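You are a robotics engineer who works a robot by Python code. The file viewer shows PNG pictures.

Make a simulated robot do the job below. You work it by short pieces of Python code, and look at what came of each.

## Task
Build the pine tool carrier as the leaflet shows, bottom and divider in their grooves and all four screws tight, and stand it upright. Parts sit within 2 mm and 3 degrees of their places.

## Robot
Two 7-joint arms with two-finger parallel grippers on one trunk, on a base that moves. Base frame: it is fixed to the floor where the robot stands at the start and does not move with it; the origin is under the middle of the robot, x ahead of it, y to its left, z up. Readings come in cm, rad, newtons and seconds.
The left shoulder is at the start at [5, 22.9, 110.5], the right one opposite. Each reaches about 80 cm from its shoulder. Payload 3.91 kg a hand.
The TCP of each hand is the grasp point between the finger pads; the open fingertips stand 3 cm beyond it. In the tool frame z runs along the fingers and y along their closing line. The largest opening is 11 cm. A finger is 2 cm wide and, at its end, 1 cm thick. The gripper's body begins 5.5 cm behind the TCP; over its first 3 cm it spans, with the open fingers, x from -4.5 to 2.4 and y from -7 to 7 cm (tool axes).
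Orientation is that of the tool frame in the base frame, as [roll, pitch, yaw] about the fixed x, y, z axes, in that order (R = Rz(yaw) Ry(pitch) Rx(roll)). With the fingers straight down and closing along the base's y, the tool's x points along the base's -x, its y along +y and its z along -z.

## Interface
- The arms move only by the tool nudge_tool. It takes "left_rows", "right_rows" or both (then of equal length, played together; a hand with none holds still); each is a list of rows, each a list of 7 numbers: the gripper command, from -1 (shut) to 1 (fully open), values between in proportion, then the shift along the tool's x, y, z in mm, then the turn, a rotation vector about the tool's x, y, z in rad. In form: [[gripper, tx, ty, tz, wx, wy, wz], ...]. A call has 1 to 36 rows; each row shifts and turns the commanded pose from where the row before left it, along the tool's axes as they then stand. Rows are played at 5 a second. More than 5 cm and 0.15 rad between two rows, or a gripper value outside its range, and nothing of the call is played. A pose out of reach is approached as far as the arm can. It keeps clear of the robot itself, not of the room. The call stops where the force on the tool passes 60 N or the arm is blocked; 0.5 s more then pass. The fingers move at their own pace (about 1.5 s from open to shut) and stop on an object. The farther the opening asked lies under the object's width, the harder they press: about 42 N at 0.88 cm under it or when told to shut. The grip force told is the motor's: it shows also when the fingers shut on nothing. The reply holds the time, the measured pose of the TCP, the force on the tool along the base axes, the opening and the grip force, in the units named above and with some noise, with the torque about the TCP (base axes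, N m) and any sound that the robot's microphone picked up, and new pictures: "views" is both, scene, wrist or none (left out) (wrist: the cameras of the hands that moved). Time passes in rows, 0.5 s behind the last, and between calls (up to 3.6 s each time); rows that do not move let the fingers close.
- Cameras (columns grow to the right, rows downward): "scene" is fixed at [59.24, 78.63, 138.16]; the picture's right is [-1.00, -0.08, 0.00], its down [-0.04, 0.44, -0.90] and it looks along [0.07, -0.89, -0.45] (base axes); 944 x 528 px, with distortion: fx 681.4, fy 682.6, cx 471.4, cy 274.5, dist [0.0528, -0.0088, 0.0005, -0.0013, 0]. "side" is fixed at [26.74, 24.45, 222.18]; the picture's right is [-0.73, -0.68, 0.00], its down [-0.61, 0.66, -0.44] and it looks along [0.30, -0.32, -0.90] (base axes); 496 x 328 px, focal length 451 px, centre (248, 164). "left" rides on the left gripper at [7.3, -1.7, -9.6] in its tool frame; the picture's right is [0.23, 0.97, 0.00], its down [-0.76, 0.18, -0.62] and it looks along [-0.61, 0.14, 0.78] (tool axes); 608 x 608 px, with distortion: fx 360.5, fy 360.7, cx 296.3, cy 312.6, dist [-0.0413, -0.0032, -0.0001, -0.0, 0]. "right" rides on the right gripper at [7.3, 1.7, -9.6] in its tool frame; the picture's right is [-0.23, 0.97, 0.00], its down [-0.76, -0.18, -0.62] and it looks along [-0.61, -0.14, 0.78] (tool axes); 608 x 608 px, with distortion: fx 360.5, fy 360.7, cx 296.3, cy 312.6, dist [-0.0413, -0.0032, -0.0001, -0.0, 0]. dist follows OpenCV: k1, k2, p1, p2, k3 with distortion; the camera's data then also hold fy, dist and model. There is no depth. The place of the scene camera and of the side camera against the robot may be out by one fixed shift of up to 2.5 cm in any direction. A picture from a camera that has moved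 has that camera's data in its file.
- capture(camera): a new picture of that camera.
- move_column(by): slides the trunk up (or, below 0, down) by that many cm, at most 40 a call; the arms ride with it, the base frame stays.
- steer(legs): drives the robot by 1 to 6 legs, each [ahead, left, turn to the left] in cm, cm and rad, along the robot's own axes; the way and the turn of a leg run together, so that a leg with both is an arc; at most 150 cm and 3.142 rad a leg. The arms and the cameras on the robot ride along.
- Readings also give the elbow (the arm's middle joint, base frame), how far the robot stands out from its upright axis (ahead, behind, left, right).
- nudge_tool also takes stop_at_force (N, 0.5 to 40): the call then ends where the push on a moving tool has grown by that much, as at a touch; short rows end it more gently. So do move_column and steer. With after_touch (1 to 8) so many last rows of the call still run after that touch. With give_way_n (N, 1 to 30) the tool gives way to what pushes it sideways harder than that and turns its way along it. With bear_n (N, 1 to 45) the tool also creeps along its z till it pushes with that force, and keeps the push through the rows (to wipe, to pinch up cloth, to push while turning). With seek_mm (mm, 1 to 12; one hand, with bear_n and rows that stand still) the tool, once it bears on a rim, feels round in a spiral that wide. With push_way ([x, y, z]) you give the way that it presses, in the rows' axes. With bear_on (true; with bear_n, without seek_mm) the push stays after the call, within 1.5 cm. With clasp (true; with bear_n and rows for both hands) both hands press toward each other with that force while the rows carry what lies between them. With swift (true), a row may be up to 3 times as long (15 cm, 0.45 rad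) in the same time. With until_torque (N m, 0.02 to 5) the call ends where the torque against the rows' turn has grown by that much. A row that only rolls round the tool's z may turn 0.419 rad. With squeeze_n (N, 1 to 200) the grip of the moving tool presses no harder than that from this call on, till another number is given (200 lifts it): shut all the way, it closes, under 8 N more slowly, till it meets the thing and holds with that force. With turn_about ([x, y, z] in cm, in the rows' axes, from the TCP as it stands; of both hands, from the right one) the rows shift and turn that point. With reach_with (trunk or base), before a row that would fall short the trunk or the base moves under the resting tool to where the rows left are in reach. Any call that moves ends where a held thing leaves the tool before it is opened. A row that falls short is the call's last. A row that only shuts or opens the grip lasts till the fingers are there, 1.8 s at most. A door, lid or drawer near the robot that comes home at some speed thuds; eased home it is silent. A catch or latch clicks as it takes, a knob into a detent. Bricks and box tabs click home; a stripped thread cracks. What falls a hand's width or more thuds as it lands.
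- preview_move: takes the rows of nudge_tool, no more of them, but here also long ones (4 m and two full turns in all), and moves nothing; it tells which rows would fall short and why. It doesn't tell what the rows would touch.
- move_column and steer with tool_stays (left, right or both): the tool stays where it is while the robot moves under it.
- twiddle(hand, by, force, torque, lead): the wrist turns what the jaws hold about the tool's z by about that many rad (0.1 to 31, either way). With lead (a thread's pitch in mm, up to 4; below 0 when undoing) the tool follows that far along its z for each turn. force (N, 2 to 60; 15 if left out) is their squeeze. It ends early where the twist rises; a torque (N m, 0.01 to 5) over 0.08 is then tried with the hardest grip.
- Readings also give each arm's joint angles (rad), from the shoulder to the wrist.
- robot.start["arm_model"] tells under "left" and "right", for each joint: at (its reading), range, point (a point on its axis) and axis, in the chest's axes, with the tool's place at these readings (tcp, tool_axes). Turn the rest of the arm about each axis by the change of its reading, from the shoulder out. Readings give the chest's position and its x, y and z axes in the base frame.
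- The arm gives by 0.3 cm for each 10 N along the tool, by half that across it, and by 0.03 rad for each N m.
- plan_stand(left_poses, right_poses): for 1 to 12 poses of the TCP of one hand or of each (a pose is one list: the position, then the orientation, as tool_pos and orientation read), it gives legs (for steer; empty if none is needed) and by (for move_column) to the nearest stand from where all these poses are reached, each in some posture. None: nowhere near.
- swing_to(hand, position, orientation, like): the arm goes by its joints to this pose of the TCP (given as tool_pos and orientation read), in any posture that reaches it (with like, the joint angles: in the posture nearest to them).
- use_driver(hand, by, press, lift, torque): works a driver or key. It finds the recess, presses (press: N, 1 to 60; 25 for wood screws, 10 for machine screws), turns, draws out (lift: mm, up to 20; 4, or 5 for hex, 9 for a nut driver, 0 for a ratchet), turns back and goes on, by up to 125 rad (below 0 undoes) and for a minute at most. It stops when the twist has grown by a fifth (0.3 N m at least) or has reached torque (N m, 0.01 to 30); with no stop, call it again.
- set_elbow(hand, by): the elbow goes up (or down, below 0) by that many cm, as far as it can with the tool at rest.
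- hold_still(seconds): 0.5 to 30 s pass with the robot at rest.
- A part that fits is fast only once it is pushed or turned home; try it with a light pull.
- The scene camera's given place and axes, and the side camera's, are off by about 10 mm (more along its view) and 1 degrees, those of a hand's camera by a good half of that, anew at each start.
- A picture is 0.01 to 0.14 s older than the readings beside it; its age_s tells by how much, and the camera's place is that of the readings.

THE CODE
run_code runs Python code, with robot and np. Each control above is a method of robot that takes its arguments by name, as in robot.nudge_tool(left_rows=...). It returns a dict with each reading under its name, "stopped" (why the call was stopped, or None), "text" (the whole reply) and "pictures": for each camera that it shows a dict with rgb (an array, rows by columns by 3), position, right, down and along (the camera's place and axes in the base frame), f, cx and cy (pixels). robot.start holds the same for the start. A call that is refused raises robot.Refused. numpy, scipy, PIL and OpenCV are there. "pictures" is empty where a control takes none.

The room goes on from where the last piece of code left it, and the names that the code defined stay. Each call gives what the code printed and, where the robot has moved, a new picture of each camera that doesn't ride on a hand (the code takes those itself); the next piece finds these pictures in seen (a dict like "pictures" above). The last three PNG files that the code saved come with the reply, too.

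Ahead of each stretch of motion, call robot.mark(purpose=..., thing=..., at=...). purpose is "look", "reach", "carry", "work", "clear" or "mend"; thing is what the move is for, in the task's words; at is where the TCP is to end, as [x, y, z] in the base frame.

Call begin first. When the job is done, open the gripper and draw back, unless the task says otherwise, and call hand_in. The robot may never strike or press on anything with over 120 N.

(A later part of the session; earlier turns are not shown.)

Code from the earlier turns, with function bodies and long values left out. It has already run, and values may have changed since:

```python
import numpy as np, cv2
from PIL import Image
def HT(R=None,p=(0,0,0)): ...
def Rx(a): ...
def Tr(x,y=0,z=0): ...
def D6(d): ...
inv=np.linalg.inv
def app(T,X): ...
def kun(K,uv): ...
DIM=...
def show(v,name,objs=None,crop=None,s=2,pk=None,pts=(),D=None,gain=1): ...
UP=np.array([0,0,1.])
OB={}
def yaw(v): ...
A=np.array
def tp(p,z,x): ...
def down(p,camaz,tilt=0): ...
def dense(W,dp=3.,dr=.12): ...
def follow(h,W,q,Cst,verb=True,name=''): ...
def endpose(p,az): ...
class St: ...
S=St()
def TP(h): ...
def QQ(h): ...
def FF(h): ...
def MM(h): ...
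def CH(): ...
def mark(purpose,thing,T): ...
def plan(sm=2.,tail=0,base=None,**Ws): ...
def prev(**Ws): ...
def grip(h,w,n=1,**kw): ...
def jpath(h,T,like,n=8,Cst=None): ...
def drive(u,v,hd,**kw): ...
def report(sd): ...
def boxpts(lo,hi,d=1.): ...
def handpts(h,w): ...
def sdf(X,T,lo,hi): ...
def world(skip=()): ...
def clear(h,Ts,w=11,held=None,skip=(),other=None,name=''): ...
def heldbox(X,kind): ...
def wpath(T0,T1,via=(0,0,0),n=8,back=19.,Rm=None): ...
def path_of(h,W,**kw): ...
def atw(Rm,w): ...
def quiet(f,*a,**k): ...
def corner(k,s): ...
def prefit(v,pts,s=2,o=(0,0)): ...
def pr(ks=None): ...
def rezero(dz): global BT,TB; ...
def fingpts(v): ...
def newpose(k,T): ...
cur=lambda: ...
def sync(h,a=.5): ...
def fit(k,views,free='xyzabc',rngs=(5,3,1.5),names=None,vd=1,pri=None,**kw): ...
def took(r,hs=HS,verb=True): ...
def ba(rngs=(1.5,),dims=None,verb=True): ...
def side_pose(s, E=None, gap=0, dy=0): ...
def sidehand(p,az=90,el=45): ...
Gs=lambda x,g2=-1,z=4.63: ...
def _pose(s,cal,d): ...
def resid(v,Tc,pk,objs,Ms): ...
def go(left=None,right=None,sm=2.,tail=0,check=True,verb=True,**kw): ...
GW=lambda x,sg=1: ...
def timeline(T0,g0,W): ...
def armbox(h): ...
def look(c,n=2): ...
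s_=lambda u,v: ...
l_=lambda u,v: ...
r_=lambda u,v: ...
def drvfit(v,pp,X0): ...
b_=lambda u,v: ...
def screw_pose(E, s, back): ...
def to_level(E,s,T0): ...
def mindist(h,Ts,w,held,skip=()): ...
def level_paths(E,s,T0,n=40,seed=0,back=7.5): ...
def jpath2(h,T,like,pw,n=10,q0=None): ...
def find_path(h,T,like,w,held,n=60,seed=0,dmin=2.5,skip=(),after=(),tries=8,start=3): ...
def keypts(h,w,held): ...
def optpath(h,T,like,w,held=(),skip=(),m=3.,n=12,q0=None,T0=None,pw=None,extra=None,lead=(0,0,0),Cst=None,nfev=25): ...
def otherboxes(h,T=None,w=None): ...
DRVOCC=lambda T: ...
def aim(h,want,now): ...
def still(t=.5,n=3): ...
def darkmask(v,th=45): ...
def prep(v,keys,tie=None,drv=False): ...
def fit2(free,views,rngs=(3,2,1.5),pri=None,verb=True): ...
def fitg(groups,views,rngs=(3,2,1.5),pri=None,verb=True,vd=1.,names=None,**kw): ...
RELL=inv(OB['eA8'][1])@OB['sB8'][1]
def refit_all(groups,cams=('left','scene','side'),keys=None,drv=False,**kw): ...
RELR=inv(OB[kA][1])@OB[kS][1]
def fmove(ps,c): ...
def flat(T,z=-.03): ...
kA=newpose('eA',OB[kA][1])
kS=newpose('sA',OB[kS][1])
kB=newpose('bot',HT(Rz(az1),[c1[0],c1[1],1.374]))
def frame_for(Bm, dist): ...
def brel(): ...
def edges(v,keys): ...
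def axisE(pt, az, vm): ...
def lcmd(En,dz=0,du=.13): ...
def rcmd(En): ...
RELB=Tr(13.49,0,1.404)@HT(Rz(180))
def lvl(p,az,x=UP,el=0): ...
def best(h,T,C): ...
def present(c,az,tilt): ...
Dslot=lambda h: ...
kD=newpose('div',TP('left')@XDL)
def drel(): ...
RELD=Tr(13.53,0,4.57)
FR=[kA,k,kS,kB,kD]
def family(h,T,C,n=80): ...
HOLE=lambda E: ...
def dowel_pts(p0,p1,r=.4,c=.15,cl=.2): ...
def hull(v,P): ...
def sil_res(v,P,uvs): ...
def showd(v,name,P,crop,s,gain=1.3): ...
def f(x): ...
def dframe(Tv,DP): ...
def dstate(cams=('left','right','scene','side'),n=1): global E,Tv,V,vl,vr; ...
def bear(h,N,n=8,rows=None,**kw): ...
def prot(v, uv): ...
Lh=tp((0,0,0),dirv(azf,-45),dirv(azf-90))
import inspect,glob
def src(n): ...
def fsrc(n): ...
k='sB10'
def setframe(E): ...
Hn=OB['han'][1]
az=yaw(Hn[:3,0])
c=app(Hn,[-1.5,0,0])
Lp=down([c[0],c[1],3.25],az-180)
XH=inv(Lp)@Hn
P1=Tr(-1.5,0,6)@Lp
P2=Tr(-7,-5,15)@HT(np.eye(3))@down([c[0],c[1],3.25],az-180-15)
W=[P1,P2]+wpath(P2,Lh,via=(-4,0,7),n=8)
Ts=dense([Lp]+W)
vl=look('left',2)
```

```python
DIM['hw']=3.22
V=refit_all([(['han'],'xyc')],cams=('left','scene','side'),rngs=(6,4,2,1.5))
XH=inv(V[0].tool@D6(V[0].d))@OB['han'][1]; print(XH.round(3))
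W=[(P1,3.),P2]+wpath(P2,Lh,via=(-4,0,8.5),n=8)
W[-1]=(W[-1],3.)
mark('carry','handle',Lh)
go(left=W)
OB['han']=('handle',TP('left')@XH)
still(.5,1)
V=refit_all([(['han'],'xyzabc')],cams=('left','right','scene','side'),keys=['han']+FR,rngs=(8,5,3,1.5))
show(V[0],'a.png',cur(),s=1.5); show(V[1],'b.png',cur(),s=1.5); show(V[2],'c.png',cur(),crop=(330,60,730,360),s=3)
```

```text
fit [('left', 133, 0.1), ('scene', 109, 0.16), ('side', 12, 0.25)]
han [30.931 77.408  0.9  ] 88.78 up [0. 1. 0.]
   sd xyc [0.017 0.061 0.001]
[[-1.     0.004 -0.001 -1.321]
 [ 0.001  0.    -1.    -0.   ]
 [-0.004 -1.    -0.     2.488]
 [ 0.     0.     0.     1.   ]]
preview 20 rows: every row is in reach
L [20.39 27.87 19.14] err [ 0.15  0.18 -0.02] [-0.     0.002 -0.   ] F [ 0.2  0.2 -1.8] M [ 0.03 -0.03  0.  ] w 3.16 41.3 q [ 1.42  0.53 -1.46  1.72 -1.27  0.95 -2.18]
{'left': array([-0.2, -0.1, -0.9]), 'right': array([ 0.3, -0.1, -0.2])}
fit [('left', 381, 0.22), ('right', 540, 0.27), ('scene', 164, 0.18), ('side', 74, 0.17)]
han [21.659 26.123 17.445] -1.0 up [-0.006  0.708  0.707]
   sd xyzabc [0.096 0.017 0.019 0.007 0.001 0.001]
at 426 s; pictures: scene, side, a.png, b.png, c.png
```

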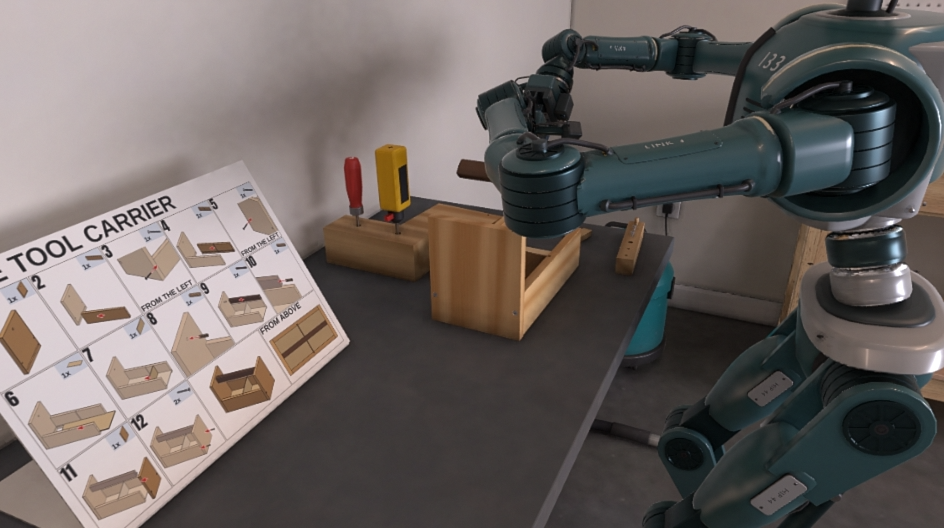

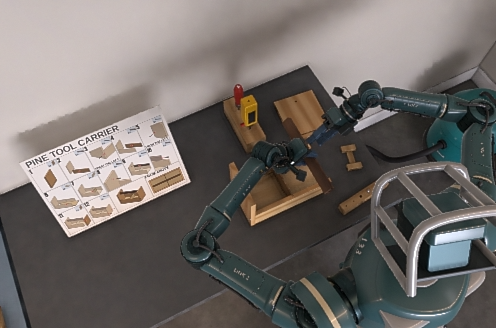

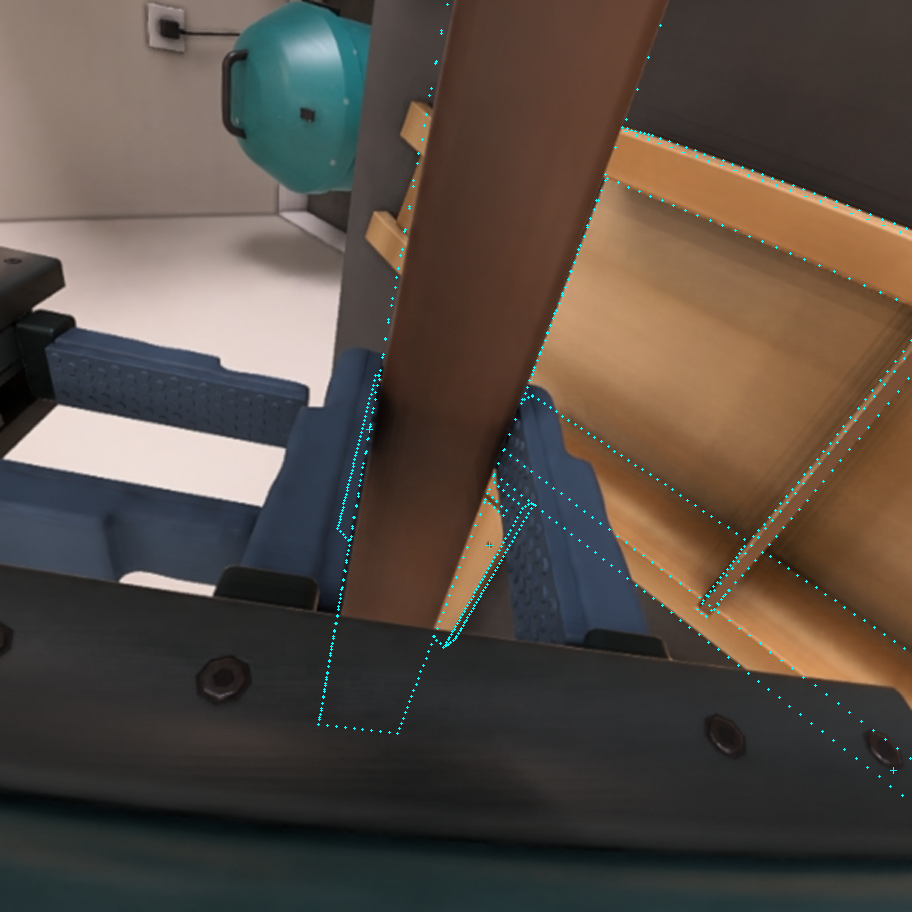

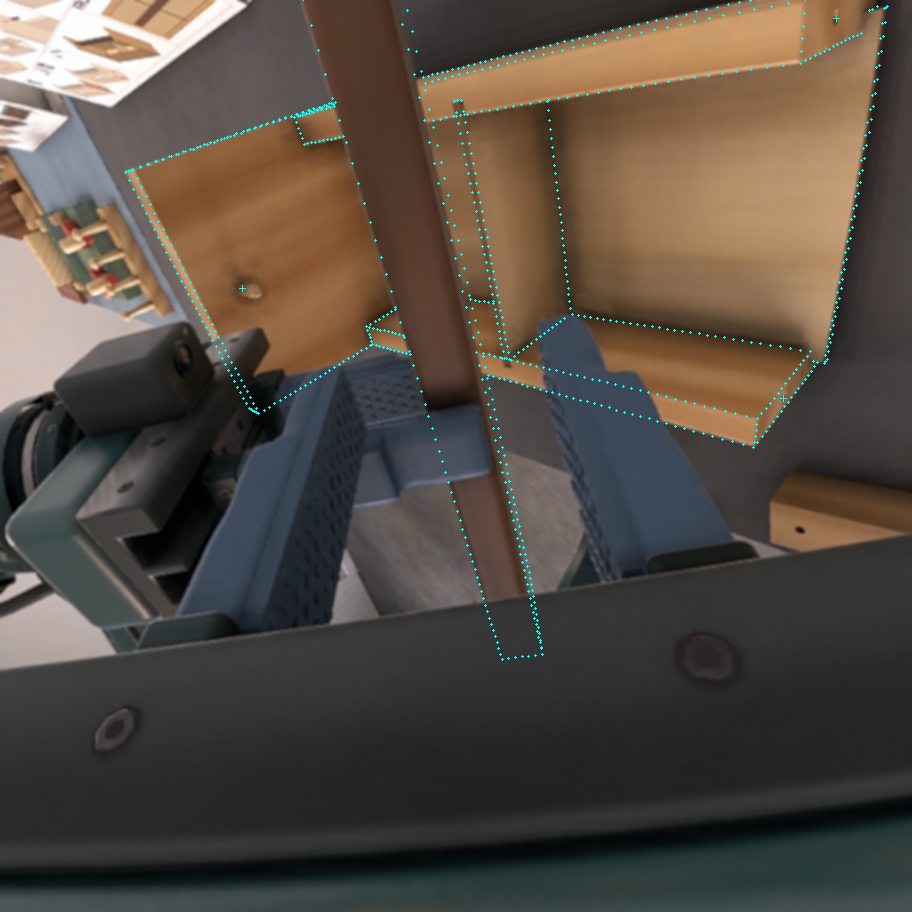

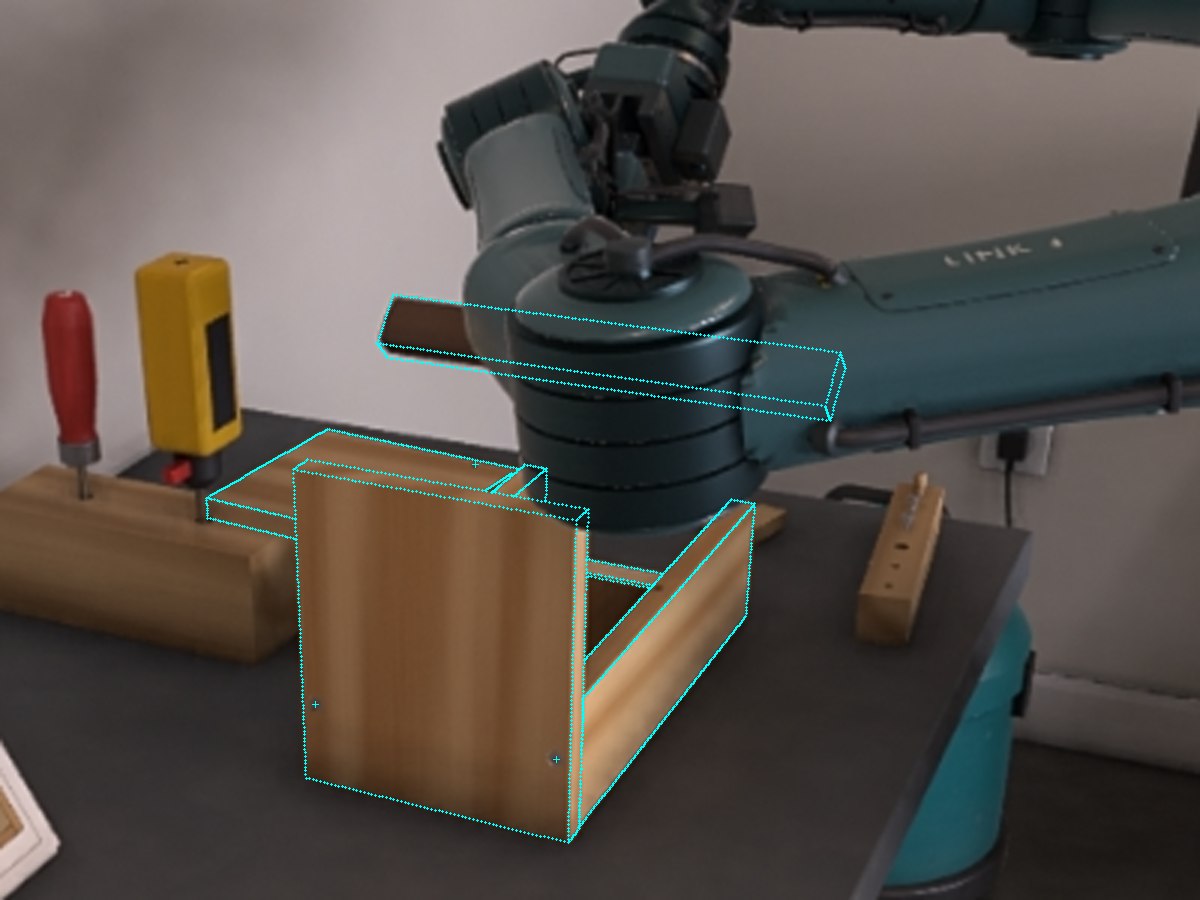

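```python
Hn=OB['han'][1]; print(Hn.round(3))
zz=-Hn[:3,2] if Hn[2,2]>0 else Hn[:3,2]
Rg=tp(app(Hn,[1.8,0,0])-zz*.55,zz,Hn[:3,0]); print(Rg.round(2))
Tvr=V[1].tool@D6(V[1].d); print('vis-tool offset',np.round(Tvr[:3,3]-V[1].tool[:3,3],2))
clear('right',dense([TP('right'),Rg]),w=4.5,skip=('han',),other=([TP('left')],3.2))
mark('reach','handle',Rg)
go(right=[(aim('right',Rg,Tvr),2.)],stop_at_force=6)
still(.5,1)
V=refit_all([(['han'],'xyzabc')],cams=('left','right','scene','side'),keys=['han']+FR,rngs=(5,3,1.5))
print((inv(V[1].tool@D6(V[1].d))@OB['han'][1]).round(3))
show(V[0],'a.png',cur(),s=1.5); show(V[1],'b.png',cur(),s=1.5)
```

```text
[[ 1.     0.016 -0.008 21.659]
 [-0.018  0.706 -0.708 26.123]
 [-0.006  0.708  0.707 17.445]
 [ 0.     0.     0.     1.   ]]
[[ 1.   -0.02  0.01 23.45]
 [-0.02 -0.71  0.71 25.7 ]
 [-0.01 -0.71 -0.71 17.82]
 [ 0.    0.    0.    1.  ]]
vis-tool offset [-0.07 -0.06  0.11]
clear right  [('body', 'other0', 0.9, 2), ('fing', 'other2', 1.0, 1), ('fing', 'other1', 1.0, 1), ('fing', 'other3', 1.0, 2), ('fing', 'other4', 1.0, 2)]
preview 6 rows: every row is in reach
R [23.42 25.7  17.85] err [-0.09 -0.1  -0.1 ] [ 0.011 -0.002 -0.003] F [-0.2  0.6  0.5] M [-0.   -0.02  0.01] w 4.54 0.0 q [ 1.36  0.76 -1.4   1.76 -1.28  0.94  0.93]
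{'left': array([-0.3,  0.3, -1.2]), 'right': array([0.5, 0. , 0. ])}
fit [('left', 366, 0.27), ('right', 551, 0.14), ('scene', 169, 0.19), ('side', 74, 0.17)]
han [21.701 26.083 17.459] -1.33 up [-0.003  0.718  0.696]
   sd xyzabc [0.118 0.014 0.012 0.005 0.001 0.001]
[[ 1.     0.002 -0.007 -1.719]
 [ 0.002 -1.     0.013 -0.022]
 [-0.007 -0.013 -1.     0.436]
 [ 0.     0.     0.     1.   ]]
at 429 s; pictures: scene, side, a.png, b.png
```

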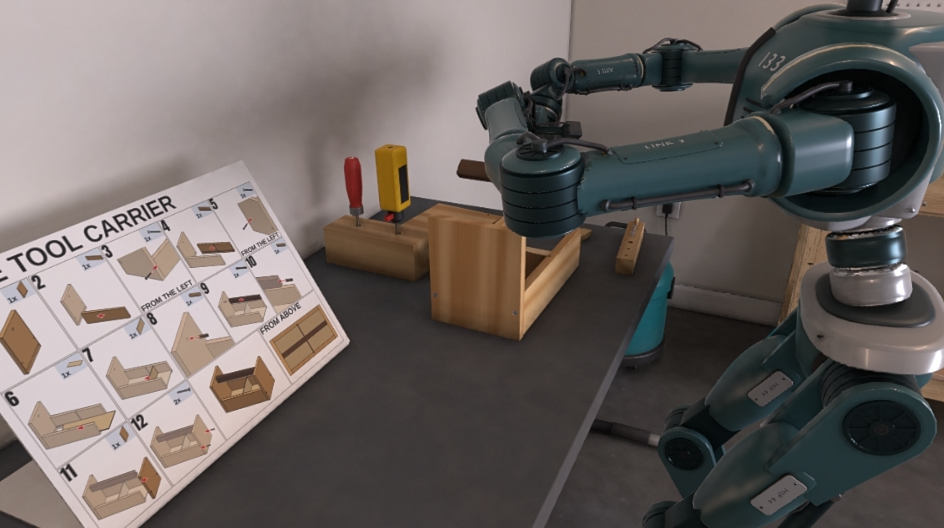

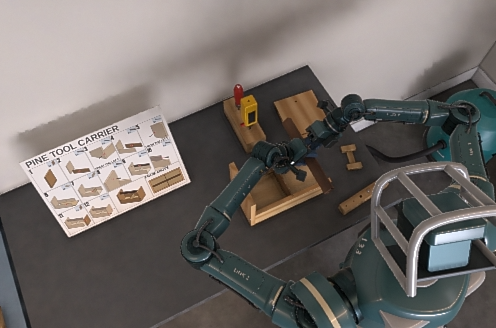

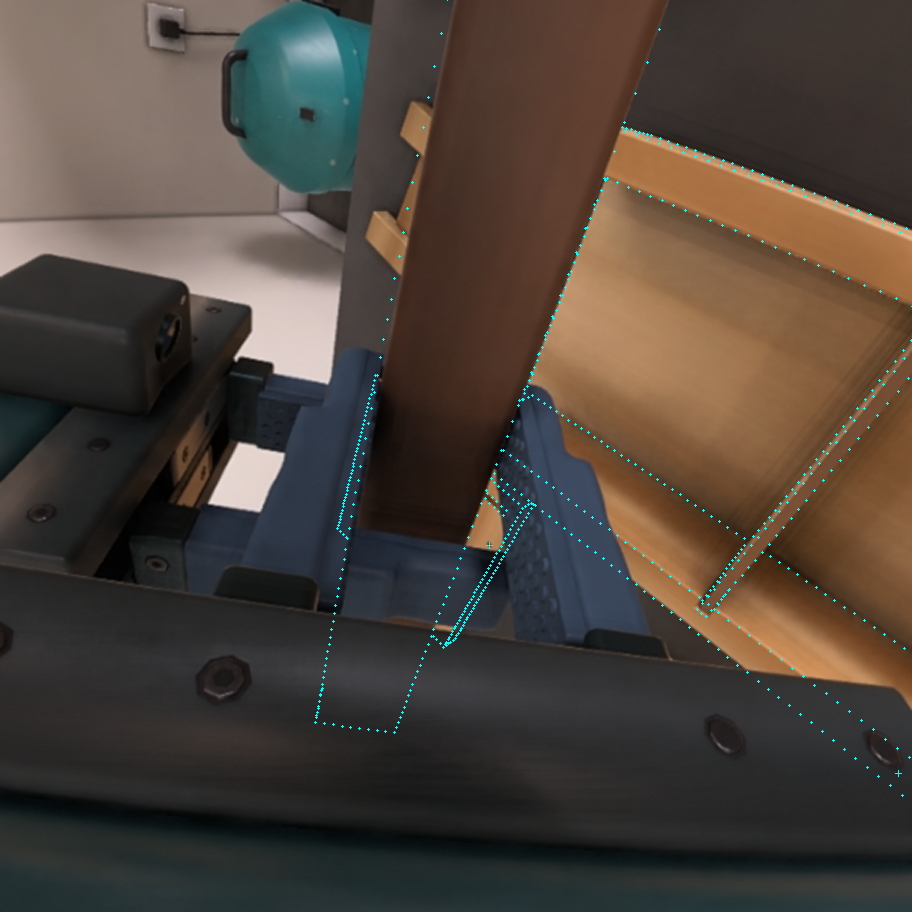

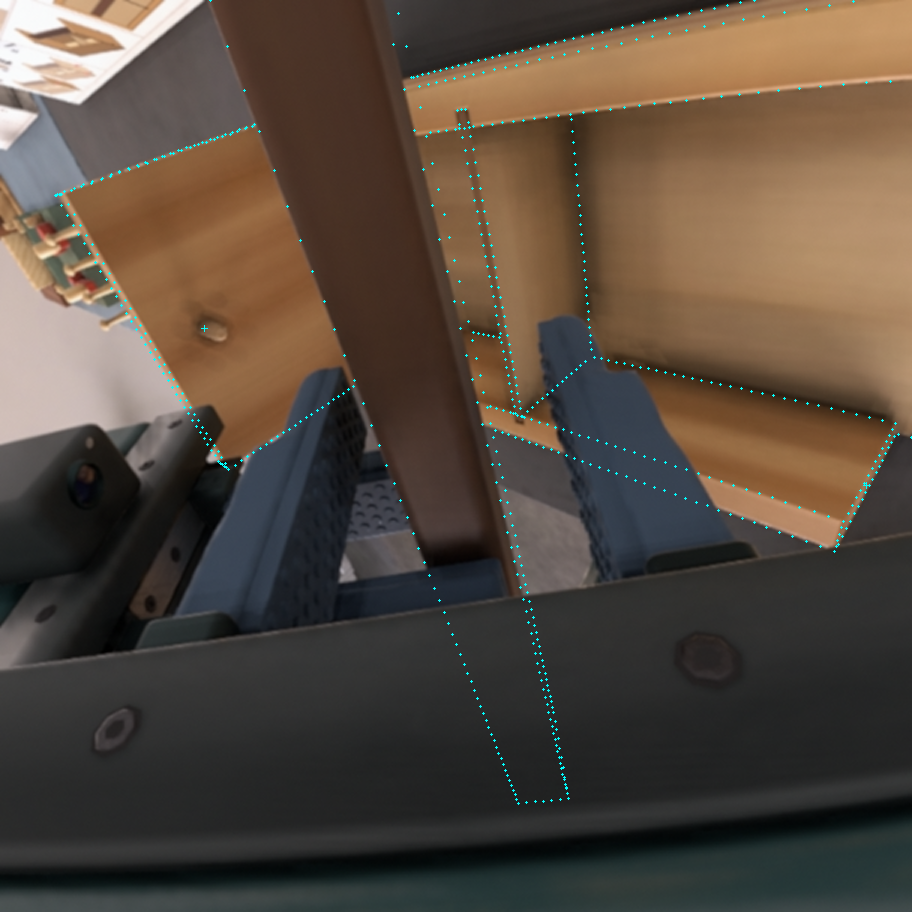

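```python
grip('right',0,squeeze_n=200)
XR=inv(V[1].tool@D6(V[1].d))@OB['han'][1]
XR=HT(Rx(180),[XR[0,3],0,XR[2,3]])
E=OB[kA][1]; ax=E[:3,0]; azf=yaw(ax)
def hpose(E,gap): return HT(E[:3,:3],app(E,[gap+13.47,0,DIM['dh']+.02]))
R1=hpose(E,6.0)@inv(XR); print(R1.round(2))
Lb=down(app(E,[-2.6,0,16.3]),azf)
L0=S.cmd['left']; L1=L0@Tr(0,0,-5)
La=Tr(-ax*.9+UP*6.0)@Lb
WL=[L1]+wpath(L1,La,via=(0,0,2),n=6)+[Tr(-ax*.6+UP*1)@Lb,Lb]
R0=S.cmd['right']
WR=wpath(R0,R1,via=(0,-1,1.5),n=8,back=6.)
for T in WL: print('L',np.round(T[:3,3],1))
for T in WR: print('R',np.round(T[:3,3],1),np.round(app(T@XR,[-13.5,0,0]),1))
clear('left',dense([L0]+WL),w=5,skip=('han',),other=([R0],1.8))
clear('right',dense([R0]+WR),w=1.8,held=heldbox(XR,'handle'),skip=('han',),other=([La],5))
Q=follow('left',[L0]+WL,QQ('left'),CH()); Q=follow('right',[R0]+WR+[hpose(E,0)@inv(XR)],QQ('right'),CH())
```

```text
STOP: None {'left_mean force': [-0.61, -0.96, -1.64], 'right_mean force': [0.3, 0.95, 0.55]}
R [23.39 25.81 17.77] err [-0.12  0.01 -0.18] [ 0.011  0.001 -0.002] F [-0.   2.4  2.1] M [-0.02  0.07  0.01] w 1.78 41.7 q [ 1.36  0.76 -1.4   1.76 -1.28  0.94  0.93]
[[-0.02 -1.    0.   21.46]
 [-1.    0.02 -0.   26.1 ]
 [ 0.   -0.   -1.   15.34]
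 [ 0.    0.    0.    1.  ]]
L [20.3 31.2 22.7]
L [22.3 33.9 23.3]
L [23.6 37.  23.5]
L [24.3 40.5 23.4]
L [24.2 44.1 23.1]
L [23.4 47.6 22.7]
L [22.  50.8 22.3]
L [22.  50.5 17.3]
L [22.  49.9 16.3]
R [23.7 25.5 18.2] [ 8.8 28.9 19. ]
R [23.7 25.3 18.2] [ 9.9 31.4 19.8]
R [23.7 25.2 18.1] [11.3 33.9 20.1]
R [23.5 25.1 17.8] [13.1 36.1 19.9]
R [23.1 25.1 17.4] [15.2 37.9 19.3]
R [22.7 25.3 16.8] [17.4 39.5 18.3]
R [22.1 25.6 16.1] [19.6 40.6 16.8]
R [21.5 26.1 15.3] [21.8 41.3 14.9]
clear left  [('fing', 'eA', 0.1, 23), ('body', 'other0', 0.6, 0), ('fing', 'other1', 1.3, 0), ('fing', 'other3', 1.3, 0), ('fing', 'other2', 1.3, 0)]
clear right  [('held', 'div', 5.8, 16)]
 left err 0.000 jump 0.10 marg [1.12 0.94 0.78 0.76 1.4  0.44 0.8 ] q [ 1.74  0.73 -1.79  1.71 -1.46  1.45 -0.7 ] elbow [ 2. 72. 39.]
 right err 0.001 jump 0.59 marg [0.85 0.39 0.26 0.67 1.24 0.59 0.18] q [ 2.1  -0.01 -2.31  1.49 -0.85  1.    2.73] elbow [ 9.  9. 49.]
at 430 s; pictures: scene, side
```

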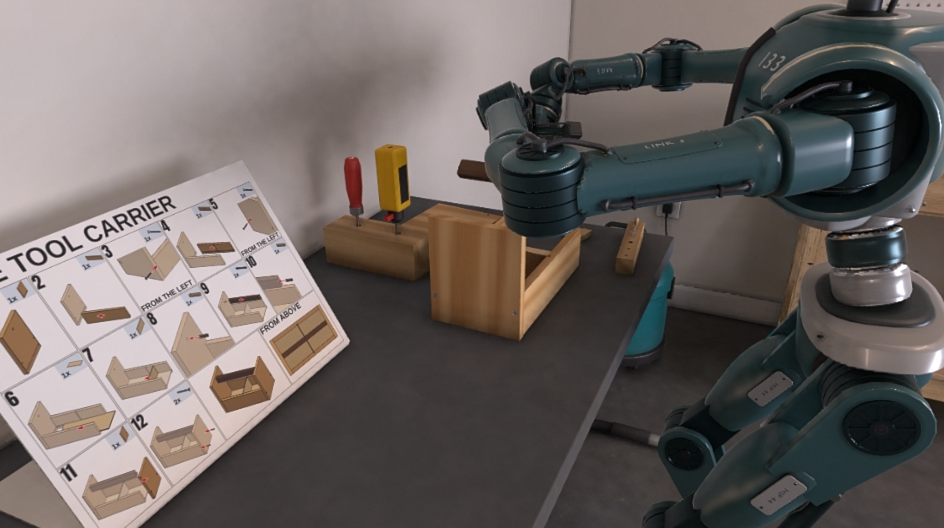

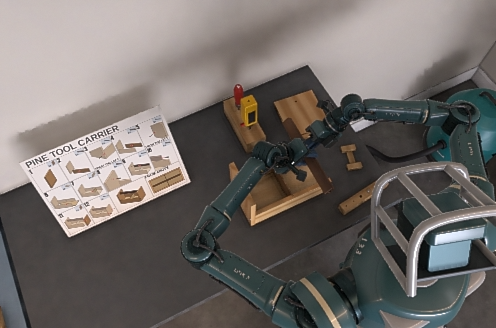

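```python
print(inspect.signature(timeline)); 
La=Tr(-ax*1.0+UP*6.0)@Lb
WL=[(L1,3.)]+wpath(L1,La,via=(0,0,2.5),n=6)+[(Tr(-ax*.7+UP*1)@Lb,3.),(Lb,1.)]
WR=[(R0,-7)]+[(T,3.) for T in wpath(R0,R1,via=(0,-1,1.0),n=8,back=6.)]
pl=plan(left=WL,right=WR); n=len(pl['left'][0]); print(n)
for i in range(0,n,2): print(i,np.round(pl['left'][0][i][:3,3],1),np.round(pl['right'][0][i][:3,3],1),np.round(app(pl['right'][0][i]@XR,[-13.5,0,0]),1))
clear('left',pl['left'][0][:-7],w=5,skip=('han',),other=(pl['right'][0],1.8))
clear('right',pl['right'][0],w=1.8,held=heldbox(XR,'handle'),skip=('han',),other=(pl['left'][0],5))
prev(left=WL,right=WR+[hpose(E,0)@inv(XR)])
```

```text
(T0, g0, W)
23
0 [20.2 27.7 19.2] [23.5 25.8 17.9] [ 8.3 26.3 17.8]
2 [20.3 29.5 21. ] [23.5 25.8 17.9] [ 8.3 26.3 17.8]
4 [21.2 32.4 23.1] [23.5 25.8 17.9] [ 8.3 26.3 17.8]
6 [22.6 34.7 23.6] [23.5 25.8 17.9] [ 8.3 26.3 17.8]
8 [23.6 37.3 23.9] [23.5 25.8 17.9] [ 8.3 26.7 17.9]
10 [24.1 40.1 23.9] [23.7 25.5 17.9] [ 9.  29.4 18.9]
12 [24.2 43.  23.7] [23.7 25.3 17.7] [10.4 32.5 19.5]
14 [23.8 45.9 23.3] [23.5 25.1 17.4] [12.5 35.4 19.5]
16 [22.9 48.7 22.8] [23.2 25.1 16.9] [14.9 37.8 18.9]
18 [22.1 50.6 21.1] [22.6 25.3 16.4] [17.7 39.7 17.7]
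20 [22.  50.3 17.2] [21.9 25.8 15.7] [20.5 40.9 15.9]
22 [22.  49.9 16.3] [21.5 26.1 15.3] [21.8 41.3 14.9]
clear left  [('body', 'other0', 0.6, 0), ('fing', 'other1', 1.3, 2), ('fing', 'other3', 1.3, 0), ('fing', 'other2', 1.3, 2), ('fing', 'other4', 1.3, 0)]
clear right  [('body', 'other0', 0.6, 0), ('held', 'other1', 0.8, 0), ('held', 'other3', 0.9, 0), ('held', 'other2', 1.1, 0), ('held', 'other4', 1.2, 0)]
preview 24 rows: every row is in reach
at 430 s; pictures: scene, side
```

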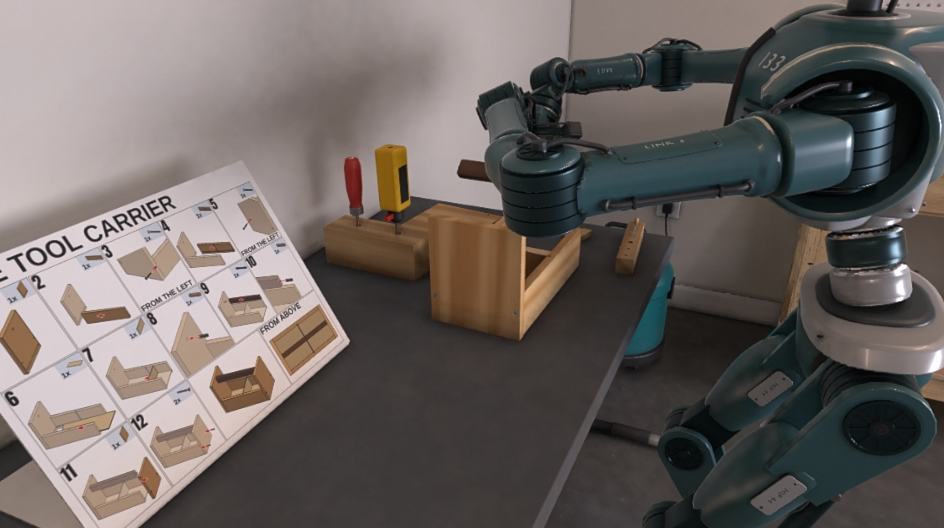

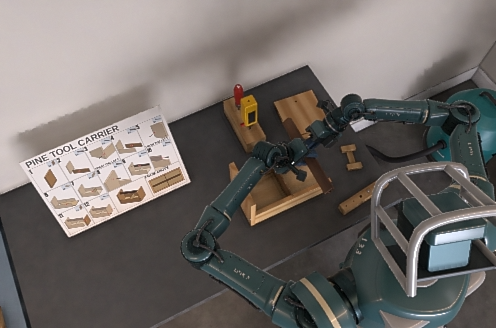

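```python
Lb=down(app(E,[-2.68,0,16.3]),azf)
WL[-1]=(Lb,1.)
mark('clear','handle',Lb)
grip('left',5.)
print(S.r['right_width'])
mark('carry','handle',R1)
go(left=WL,right=WR)
OB['han']=('handle',TP('right')@XR)
still(.5,1)
V=refit_all([(['han'],'xyzabc'),(FR,'xyc')],cams=('left','right','scene','side'),rngs=(8,5,3,1.5))
E=OB[kA][1]
print((inv(V[1].tool@D6(V[1].d))@OB['han'][1]).round(3)); print((inv(E)@OB['han'][1]).round(3))
show(V[0],'a.png',cur(),s=1.5); show(V[1],'b.png',cur(),s=1.5); show(V[2],'c.png',cur(),crop=(380,100,680,360),s=4)
```

```text
STOP: None {'left_mean force': [-0.26, -0.46, -0.83], 'right_mean force': [0.12, 0.86, 0.59]}
L [20.44 27.97 19.16] err [ 0.2   0.27 -0.  ] [ 0.002  0.001 -0.   ] F [-0.2  0.7 -0.5] M [-0.01  0.03 -0.01] w 5.02 0.0 q [ 1.42  0.53 -1.46  1.72 -1.27  0.95 -2.19]
1.76
preview 22 rows: every row is in reach
L [22.01 49.97 16.19] err [ 0.03  0.01 -0.08] [-0.002  0.001  0.   ] F [-0.8 -0.9 -0.7] M [-0.04 -0.   -0.02] w 5.02 0.1 q [ 1.76  0.72 -1.82  1.71 -1.44  1.44 -0.7 ]
R [21.31 26.12 15.47] err [-0.14  0.02  0.13] [ 0.01   0.002 -0.003] F [-0.6 -0.3 -0.2] M [-0.03 -0.   -0.01] w 1.76 42.1 q [ 1.69  0.39 -1.73  1.65 -1.46  1.44  2.91]
{'left': array([0. , 0.3, 0.2]), 'right': array([-0.2,  0.1,  0.3])}
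fit [('left', 439, 0.31), ('right', 482, 0.13), ('scene', 173, 0.16), ('side', 98, 0.19)]
han [21.418 27.834 14.9  ] -91.53 up [ 0.027 -0.015  1.   ]
   sd xyzabc [0.058 1.999 0.077 0.008 0.002 0.002]
eA10 [21.92  47.298 -0.03 ] -91.19 up [0. 0. 1.]
   sd xyc [0.015 0.026 0.001]
[[ 0.999  0.003 -0.036 -1.733]
 [ 0.003 -1.    -0.014 -0.04 ]
 [-0.036  0.014 -0.999  0.515]
 [ 0.     0.     0.     1.   ]]
[[ 1.     0.006 -0.027 19.47 ]
 [-0.006  1.     0.016 -0.097]
 [ 0.027 -0.015  1.    14.93 ]
 [ 0.     0.     0.     1.   ]]
at 436 s; pictures: scene, side, a.png, b.png, c.png
```

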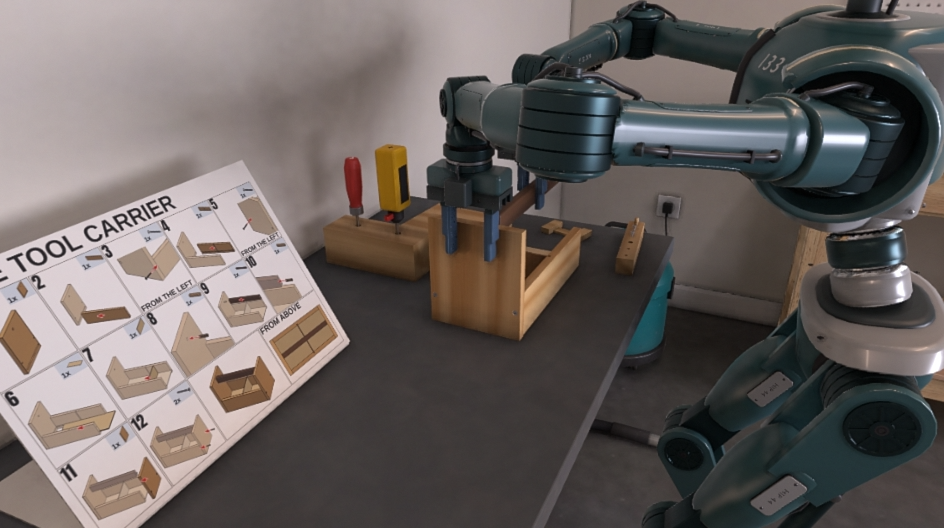

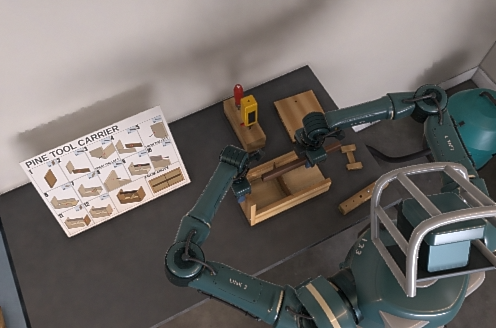

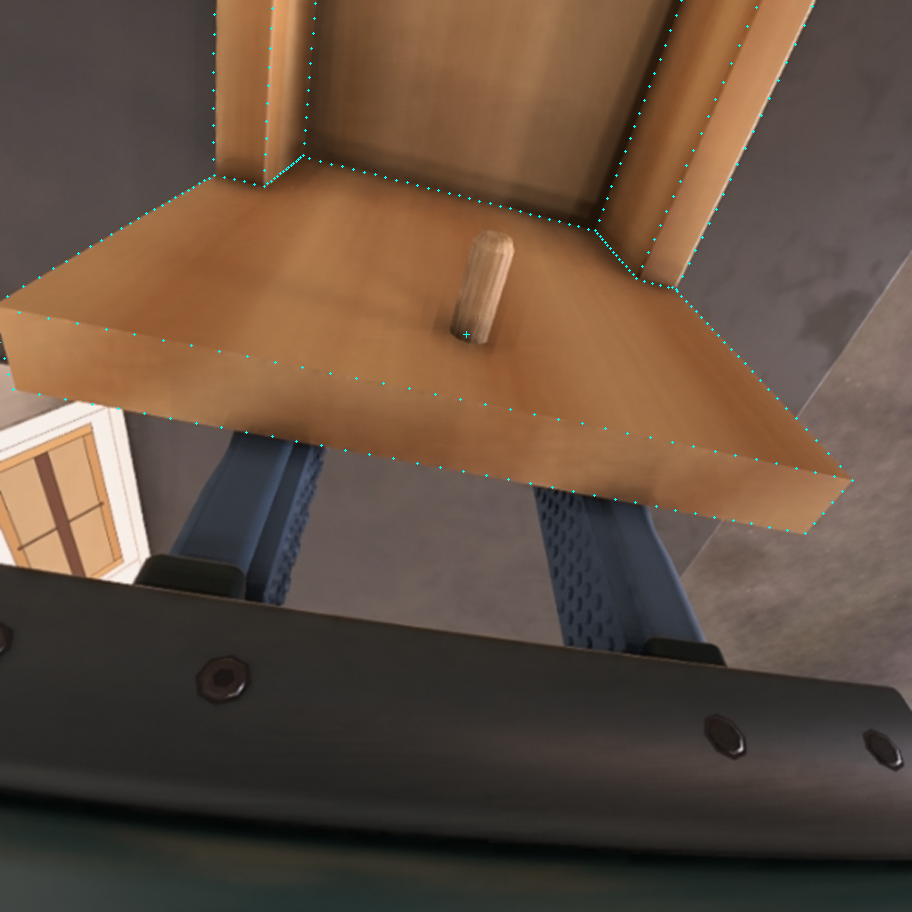

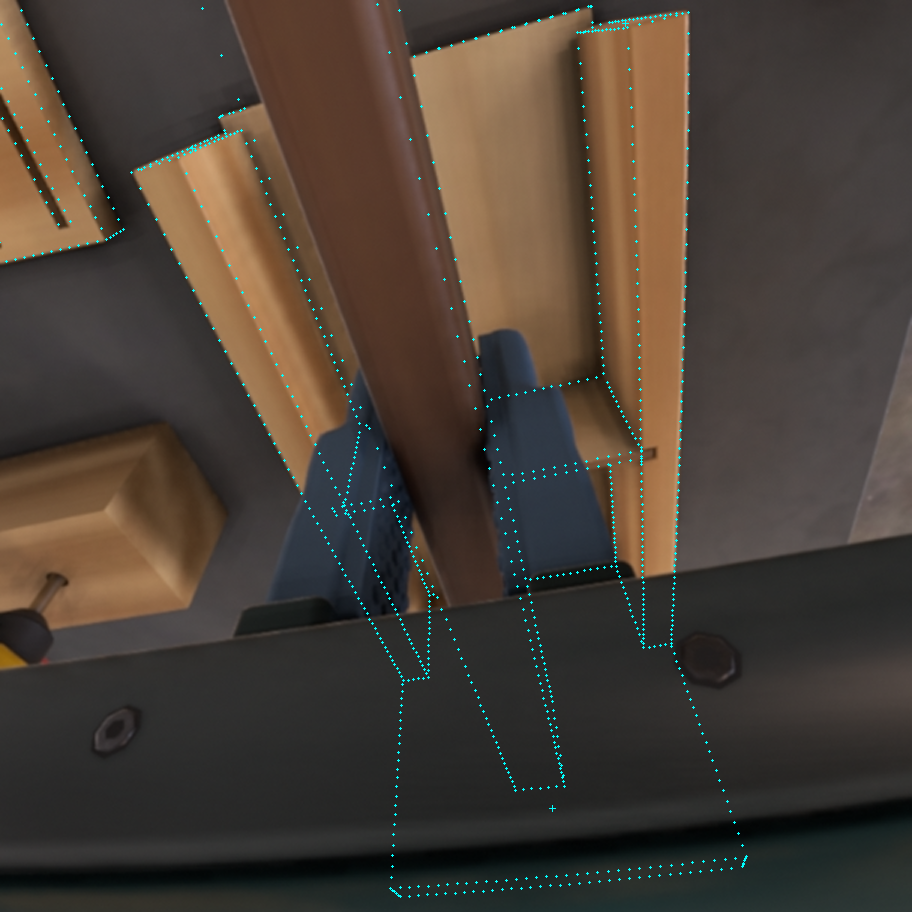

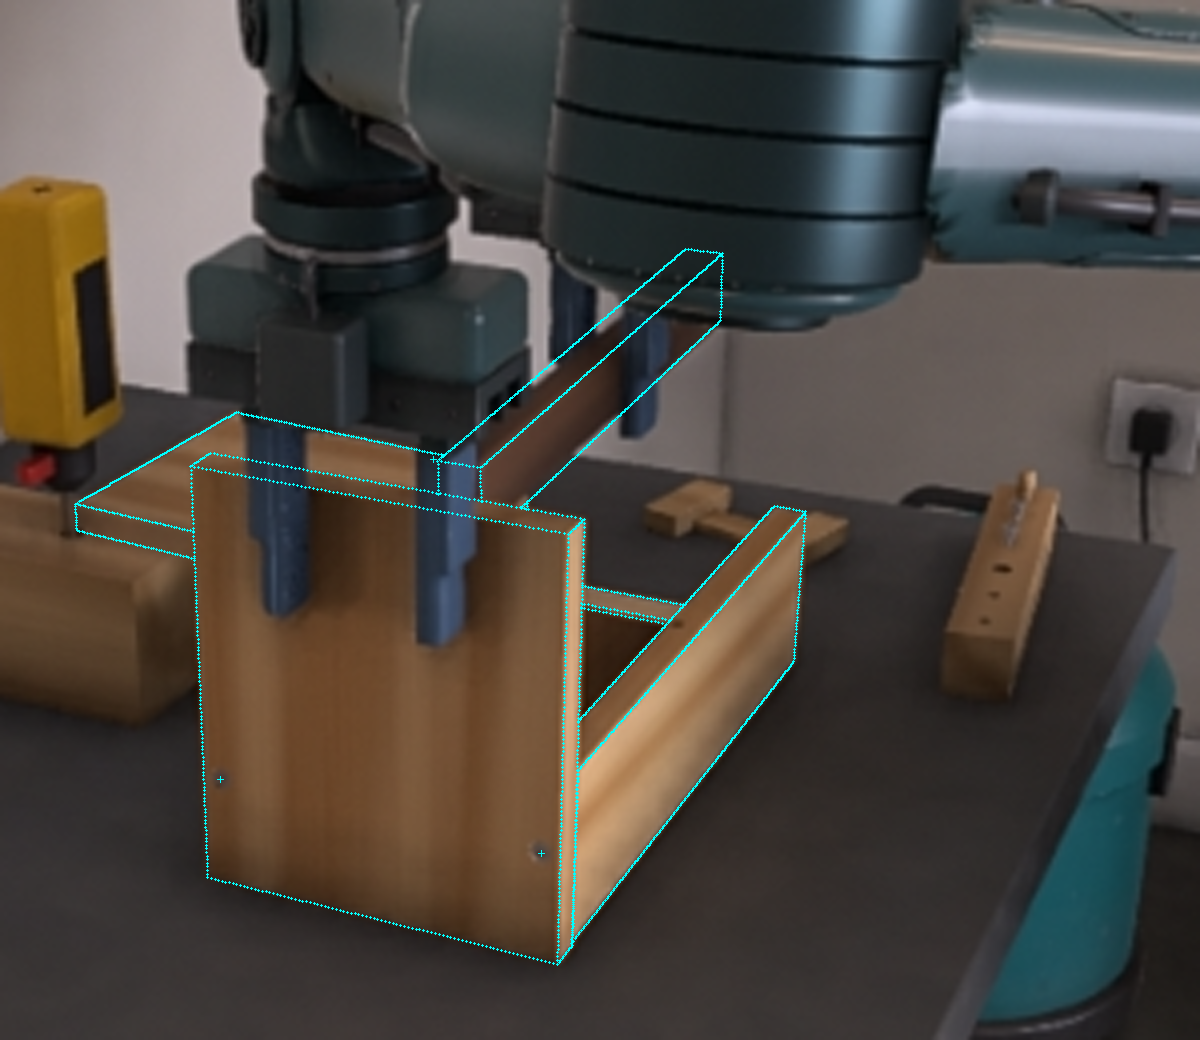

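```python
from scipy.ndimage import map_coordinates,gaussian_filter1d
HD=dict(a=1.8,b=3.2,r=.25,L=26.95)
def hsec(D):
    t=np.linspace(0,np.pi/2,9); P=[]
    for sy,sz in((1,1),(-1,1),(-1,-1),(1,-1)):
        P.append(np.c_[sy*(D['a']/2-D['r']+D['r']*np.cos(t)),sz*(D['b']/2-D['r']+D['r']*np.sin(t))])
    return np.vstack(P)
def hsil(T,o,D):
    ol=app(inv(T),o)[1:]; P=hsec(D); d=P-ol; c=-ol; an=np.arctan2(c[0]*d[:,1]-c[1]*d[:,0],d@c)
    return P[an.argmin()],P[an.argmax()]
def hmeas(v,T,D,rng,xs,thr=3):
    out=[]
    for j,s in enumerate(hsil(T,v.T[:3,3],D)):
        x=np.linspace(*xs[j],60) if xs[j] else np.zeros(0)
        if not len(x): out.append(np.zeros((0,2))); continue
        X=app(T,np.c_[x,np.tile(s,(len(x),1))]); uv=v.proj(X); tg=v.proj(X+.01*T[:3,0])-uv; tg/=np.linalg.norm(tg,axis=1,keepdims=True); nn=np.c_[-tg[:,1],tg[:,0]]
        r=np.arange(-rng-2,rng+2.01,.25); G_=uv[:,None,None,:]+nn[:,None,None,:]*r[None,:,None,None]+tg[:,None,None,:]*np.arange(-2,2.1,1.)[None,None,:,None]
        p=np.stack([map_coordinates(v.img[...,c],[G_[...,1],G_[...,0]],order=1,mode='nearest').mean(2) for c in range(3)],-1)
        gm=np.linalg.norm(gaussian_filter1d(p,2.,axis=1,order=1)*4,axis=2); U=[]
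        for i in range(len(x)):
            if not(4<uv[i,0]<v.img.shape[1]-5 and 4<uv[i,1]<v.img.shape[0]-5): continue
            w=np.where(np.abs(r)<=rng)[0]; a=w[gm[i,w].argmax()]
            if a in(w[0],w[-1]) or gm[i,a]<thr: continue
            sl=slice(max(a-6,0),a+7); ww=np.maximum(gm[i,sl]-.6*gm[i,a],0); U.append(uv[i]+nn[i]*(ww*r[sl]).sum()/ww.sum())
        out.append(A(U).reshape(-1,2))
    return out
def hres(v,T,D,M):
    R=[]; Ci=inv(v.T)@T
    for s,U in zip(hsil(T,v.T[:3,3],D),M):
        if len(U):
            n=np.cross(app(Ci,[0,*s]),app(Ci,[1,*s])); n/=np.hypot(n[0],n[1]); R.append(kun(v.K,U)@n*v.K['f'])
    return np.concatenate(R) if R else np.zeros(0)
def hshow(v,name,T,D,M=None,crop=None,s=2,gain=1.5):
    a=show(v,None,crop=crop,s=s,gain=gain); c=A(crop[:2]) if crop else np.zeros(2); f_=lambda uv:((A(uv)-c+.5)*s-.5).round().astype(int)
    for q in hsil(T,v.T[:3,3],D):
        X=app(T,np.c_[np.arange(-13,13.1,1.),np.tile(q,(27,1))]); ok=app(inv(v.T),X)[:,2]>2
        for x,u in zip(np.arange(-13,13.1,1.)[ok],f_(v.proj(X[ok]))):
            cv2.circle(a,tuple(map(int,u)),1,(0,255,255),-1)
            if x%4==0: cv2.putText(a,'%d'%x,(int(u[0])+3,int(u[1])),0,.4,(255,255,0))
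    for e in(-1,1):
        P=hsec(D); X=app(T,np.c_[np.full(len(P),e*D['L']/2),P]); X=X[app(inv(v.T),X)[:,2]>2]
        if len(X):
            for u in f_(v.proj(X)): cv2.circle(a,tuple(map(int,u)),1,(0,255,0),-1)
    for U in M or []:
        for u in f_(U) if len(U) else []: cv2.circle(a,tuple(map(int,u)),1,(255,0,0),-1)
    Image.fromarray(a).save(name)
vl,vr,vs,vd_=V; Th=OB['han'][1]
hshow(vr,'a.png',Th,HD,crop=(120,0,420,420),s=2.5); hshow(vs,'b.png',Th,HD,crop=(480,160,580,240),s=10); hshow(vd_,'c.png',Th,HD,crop=(240,130,350,200),s=10)
```

```text
at 436 s; pictures: a.png, b.png, c.png
```

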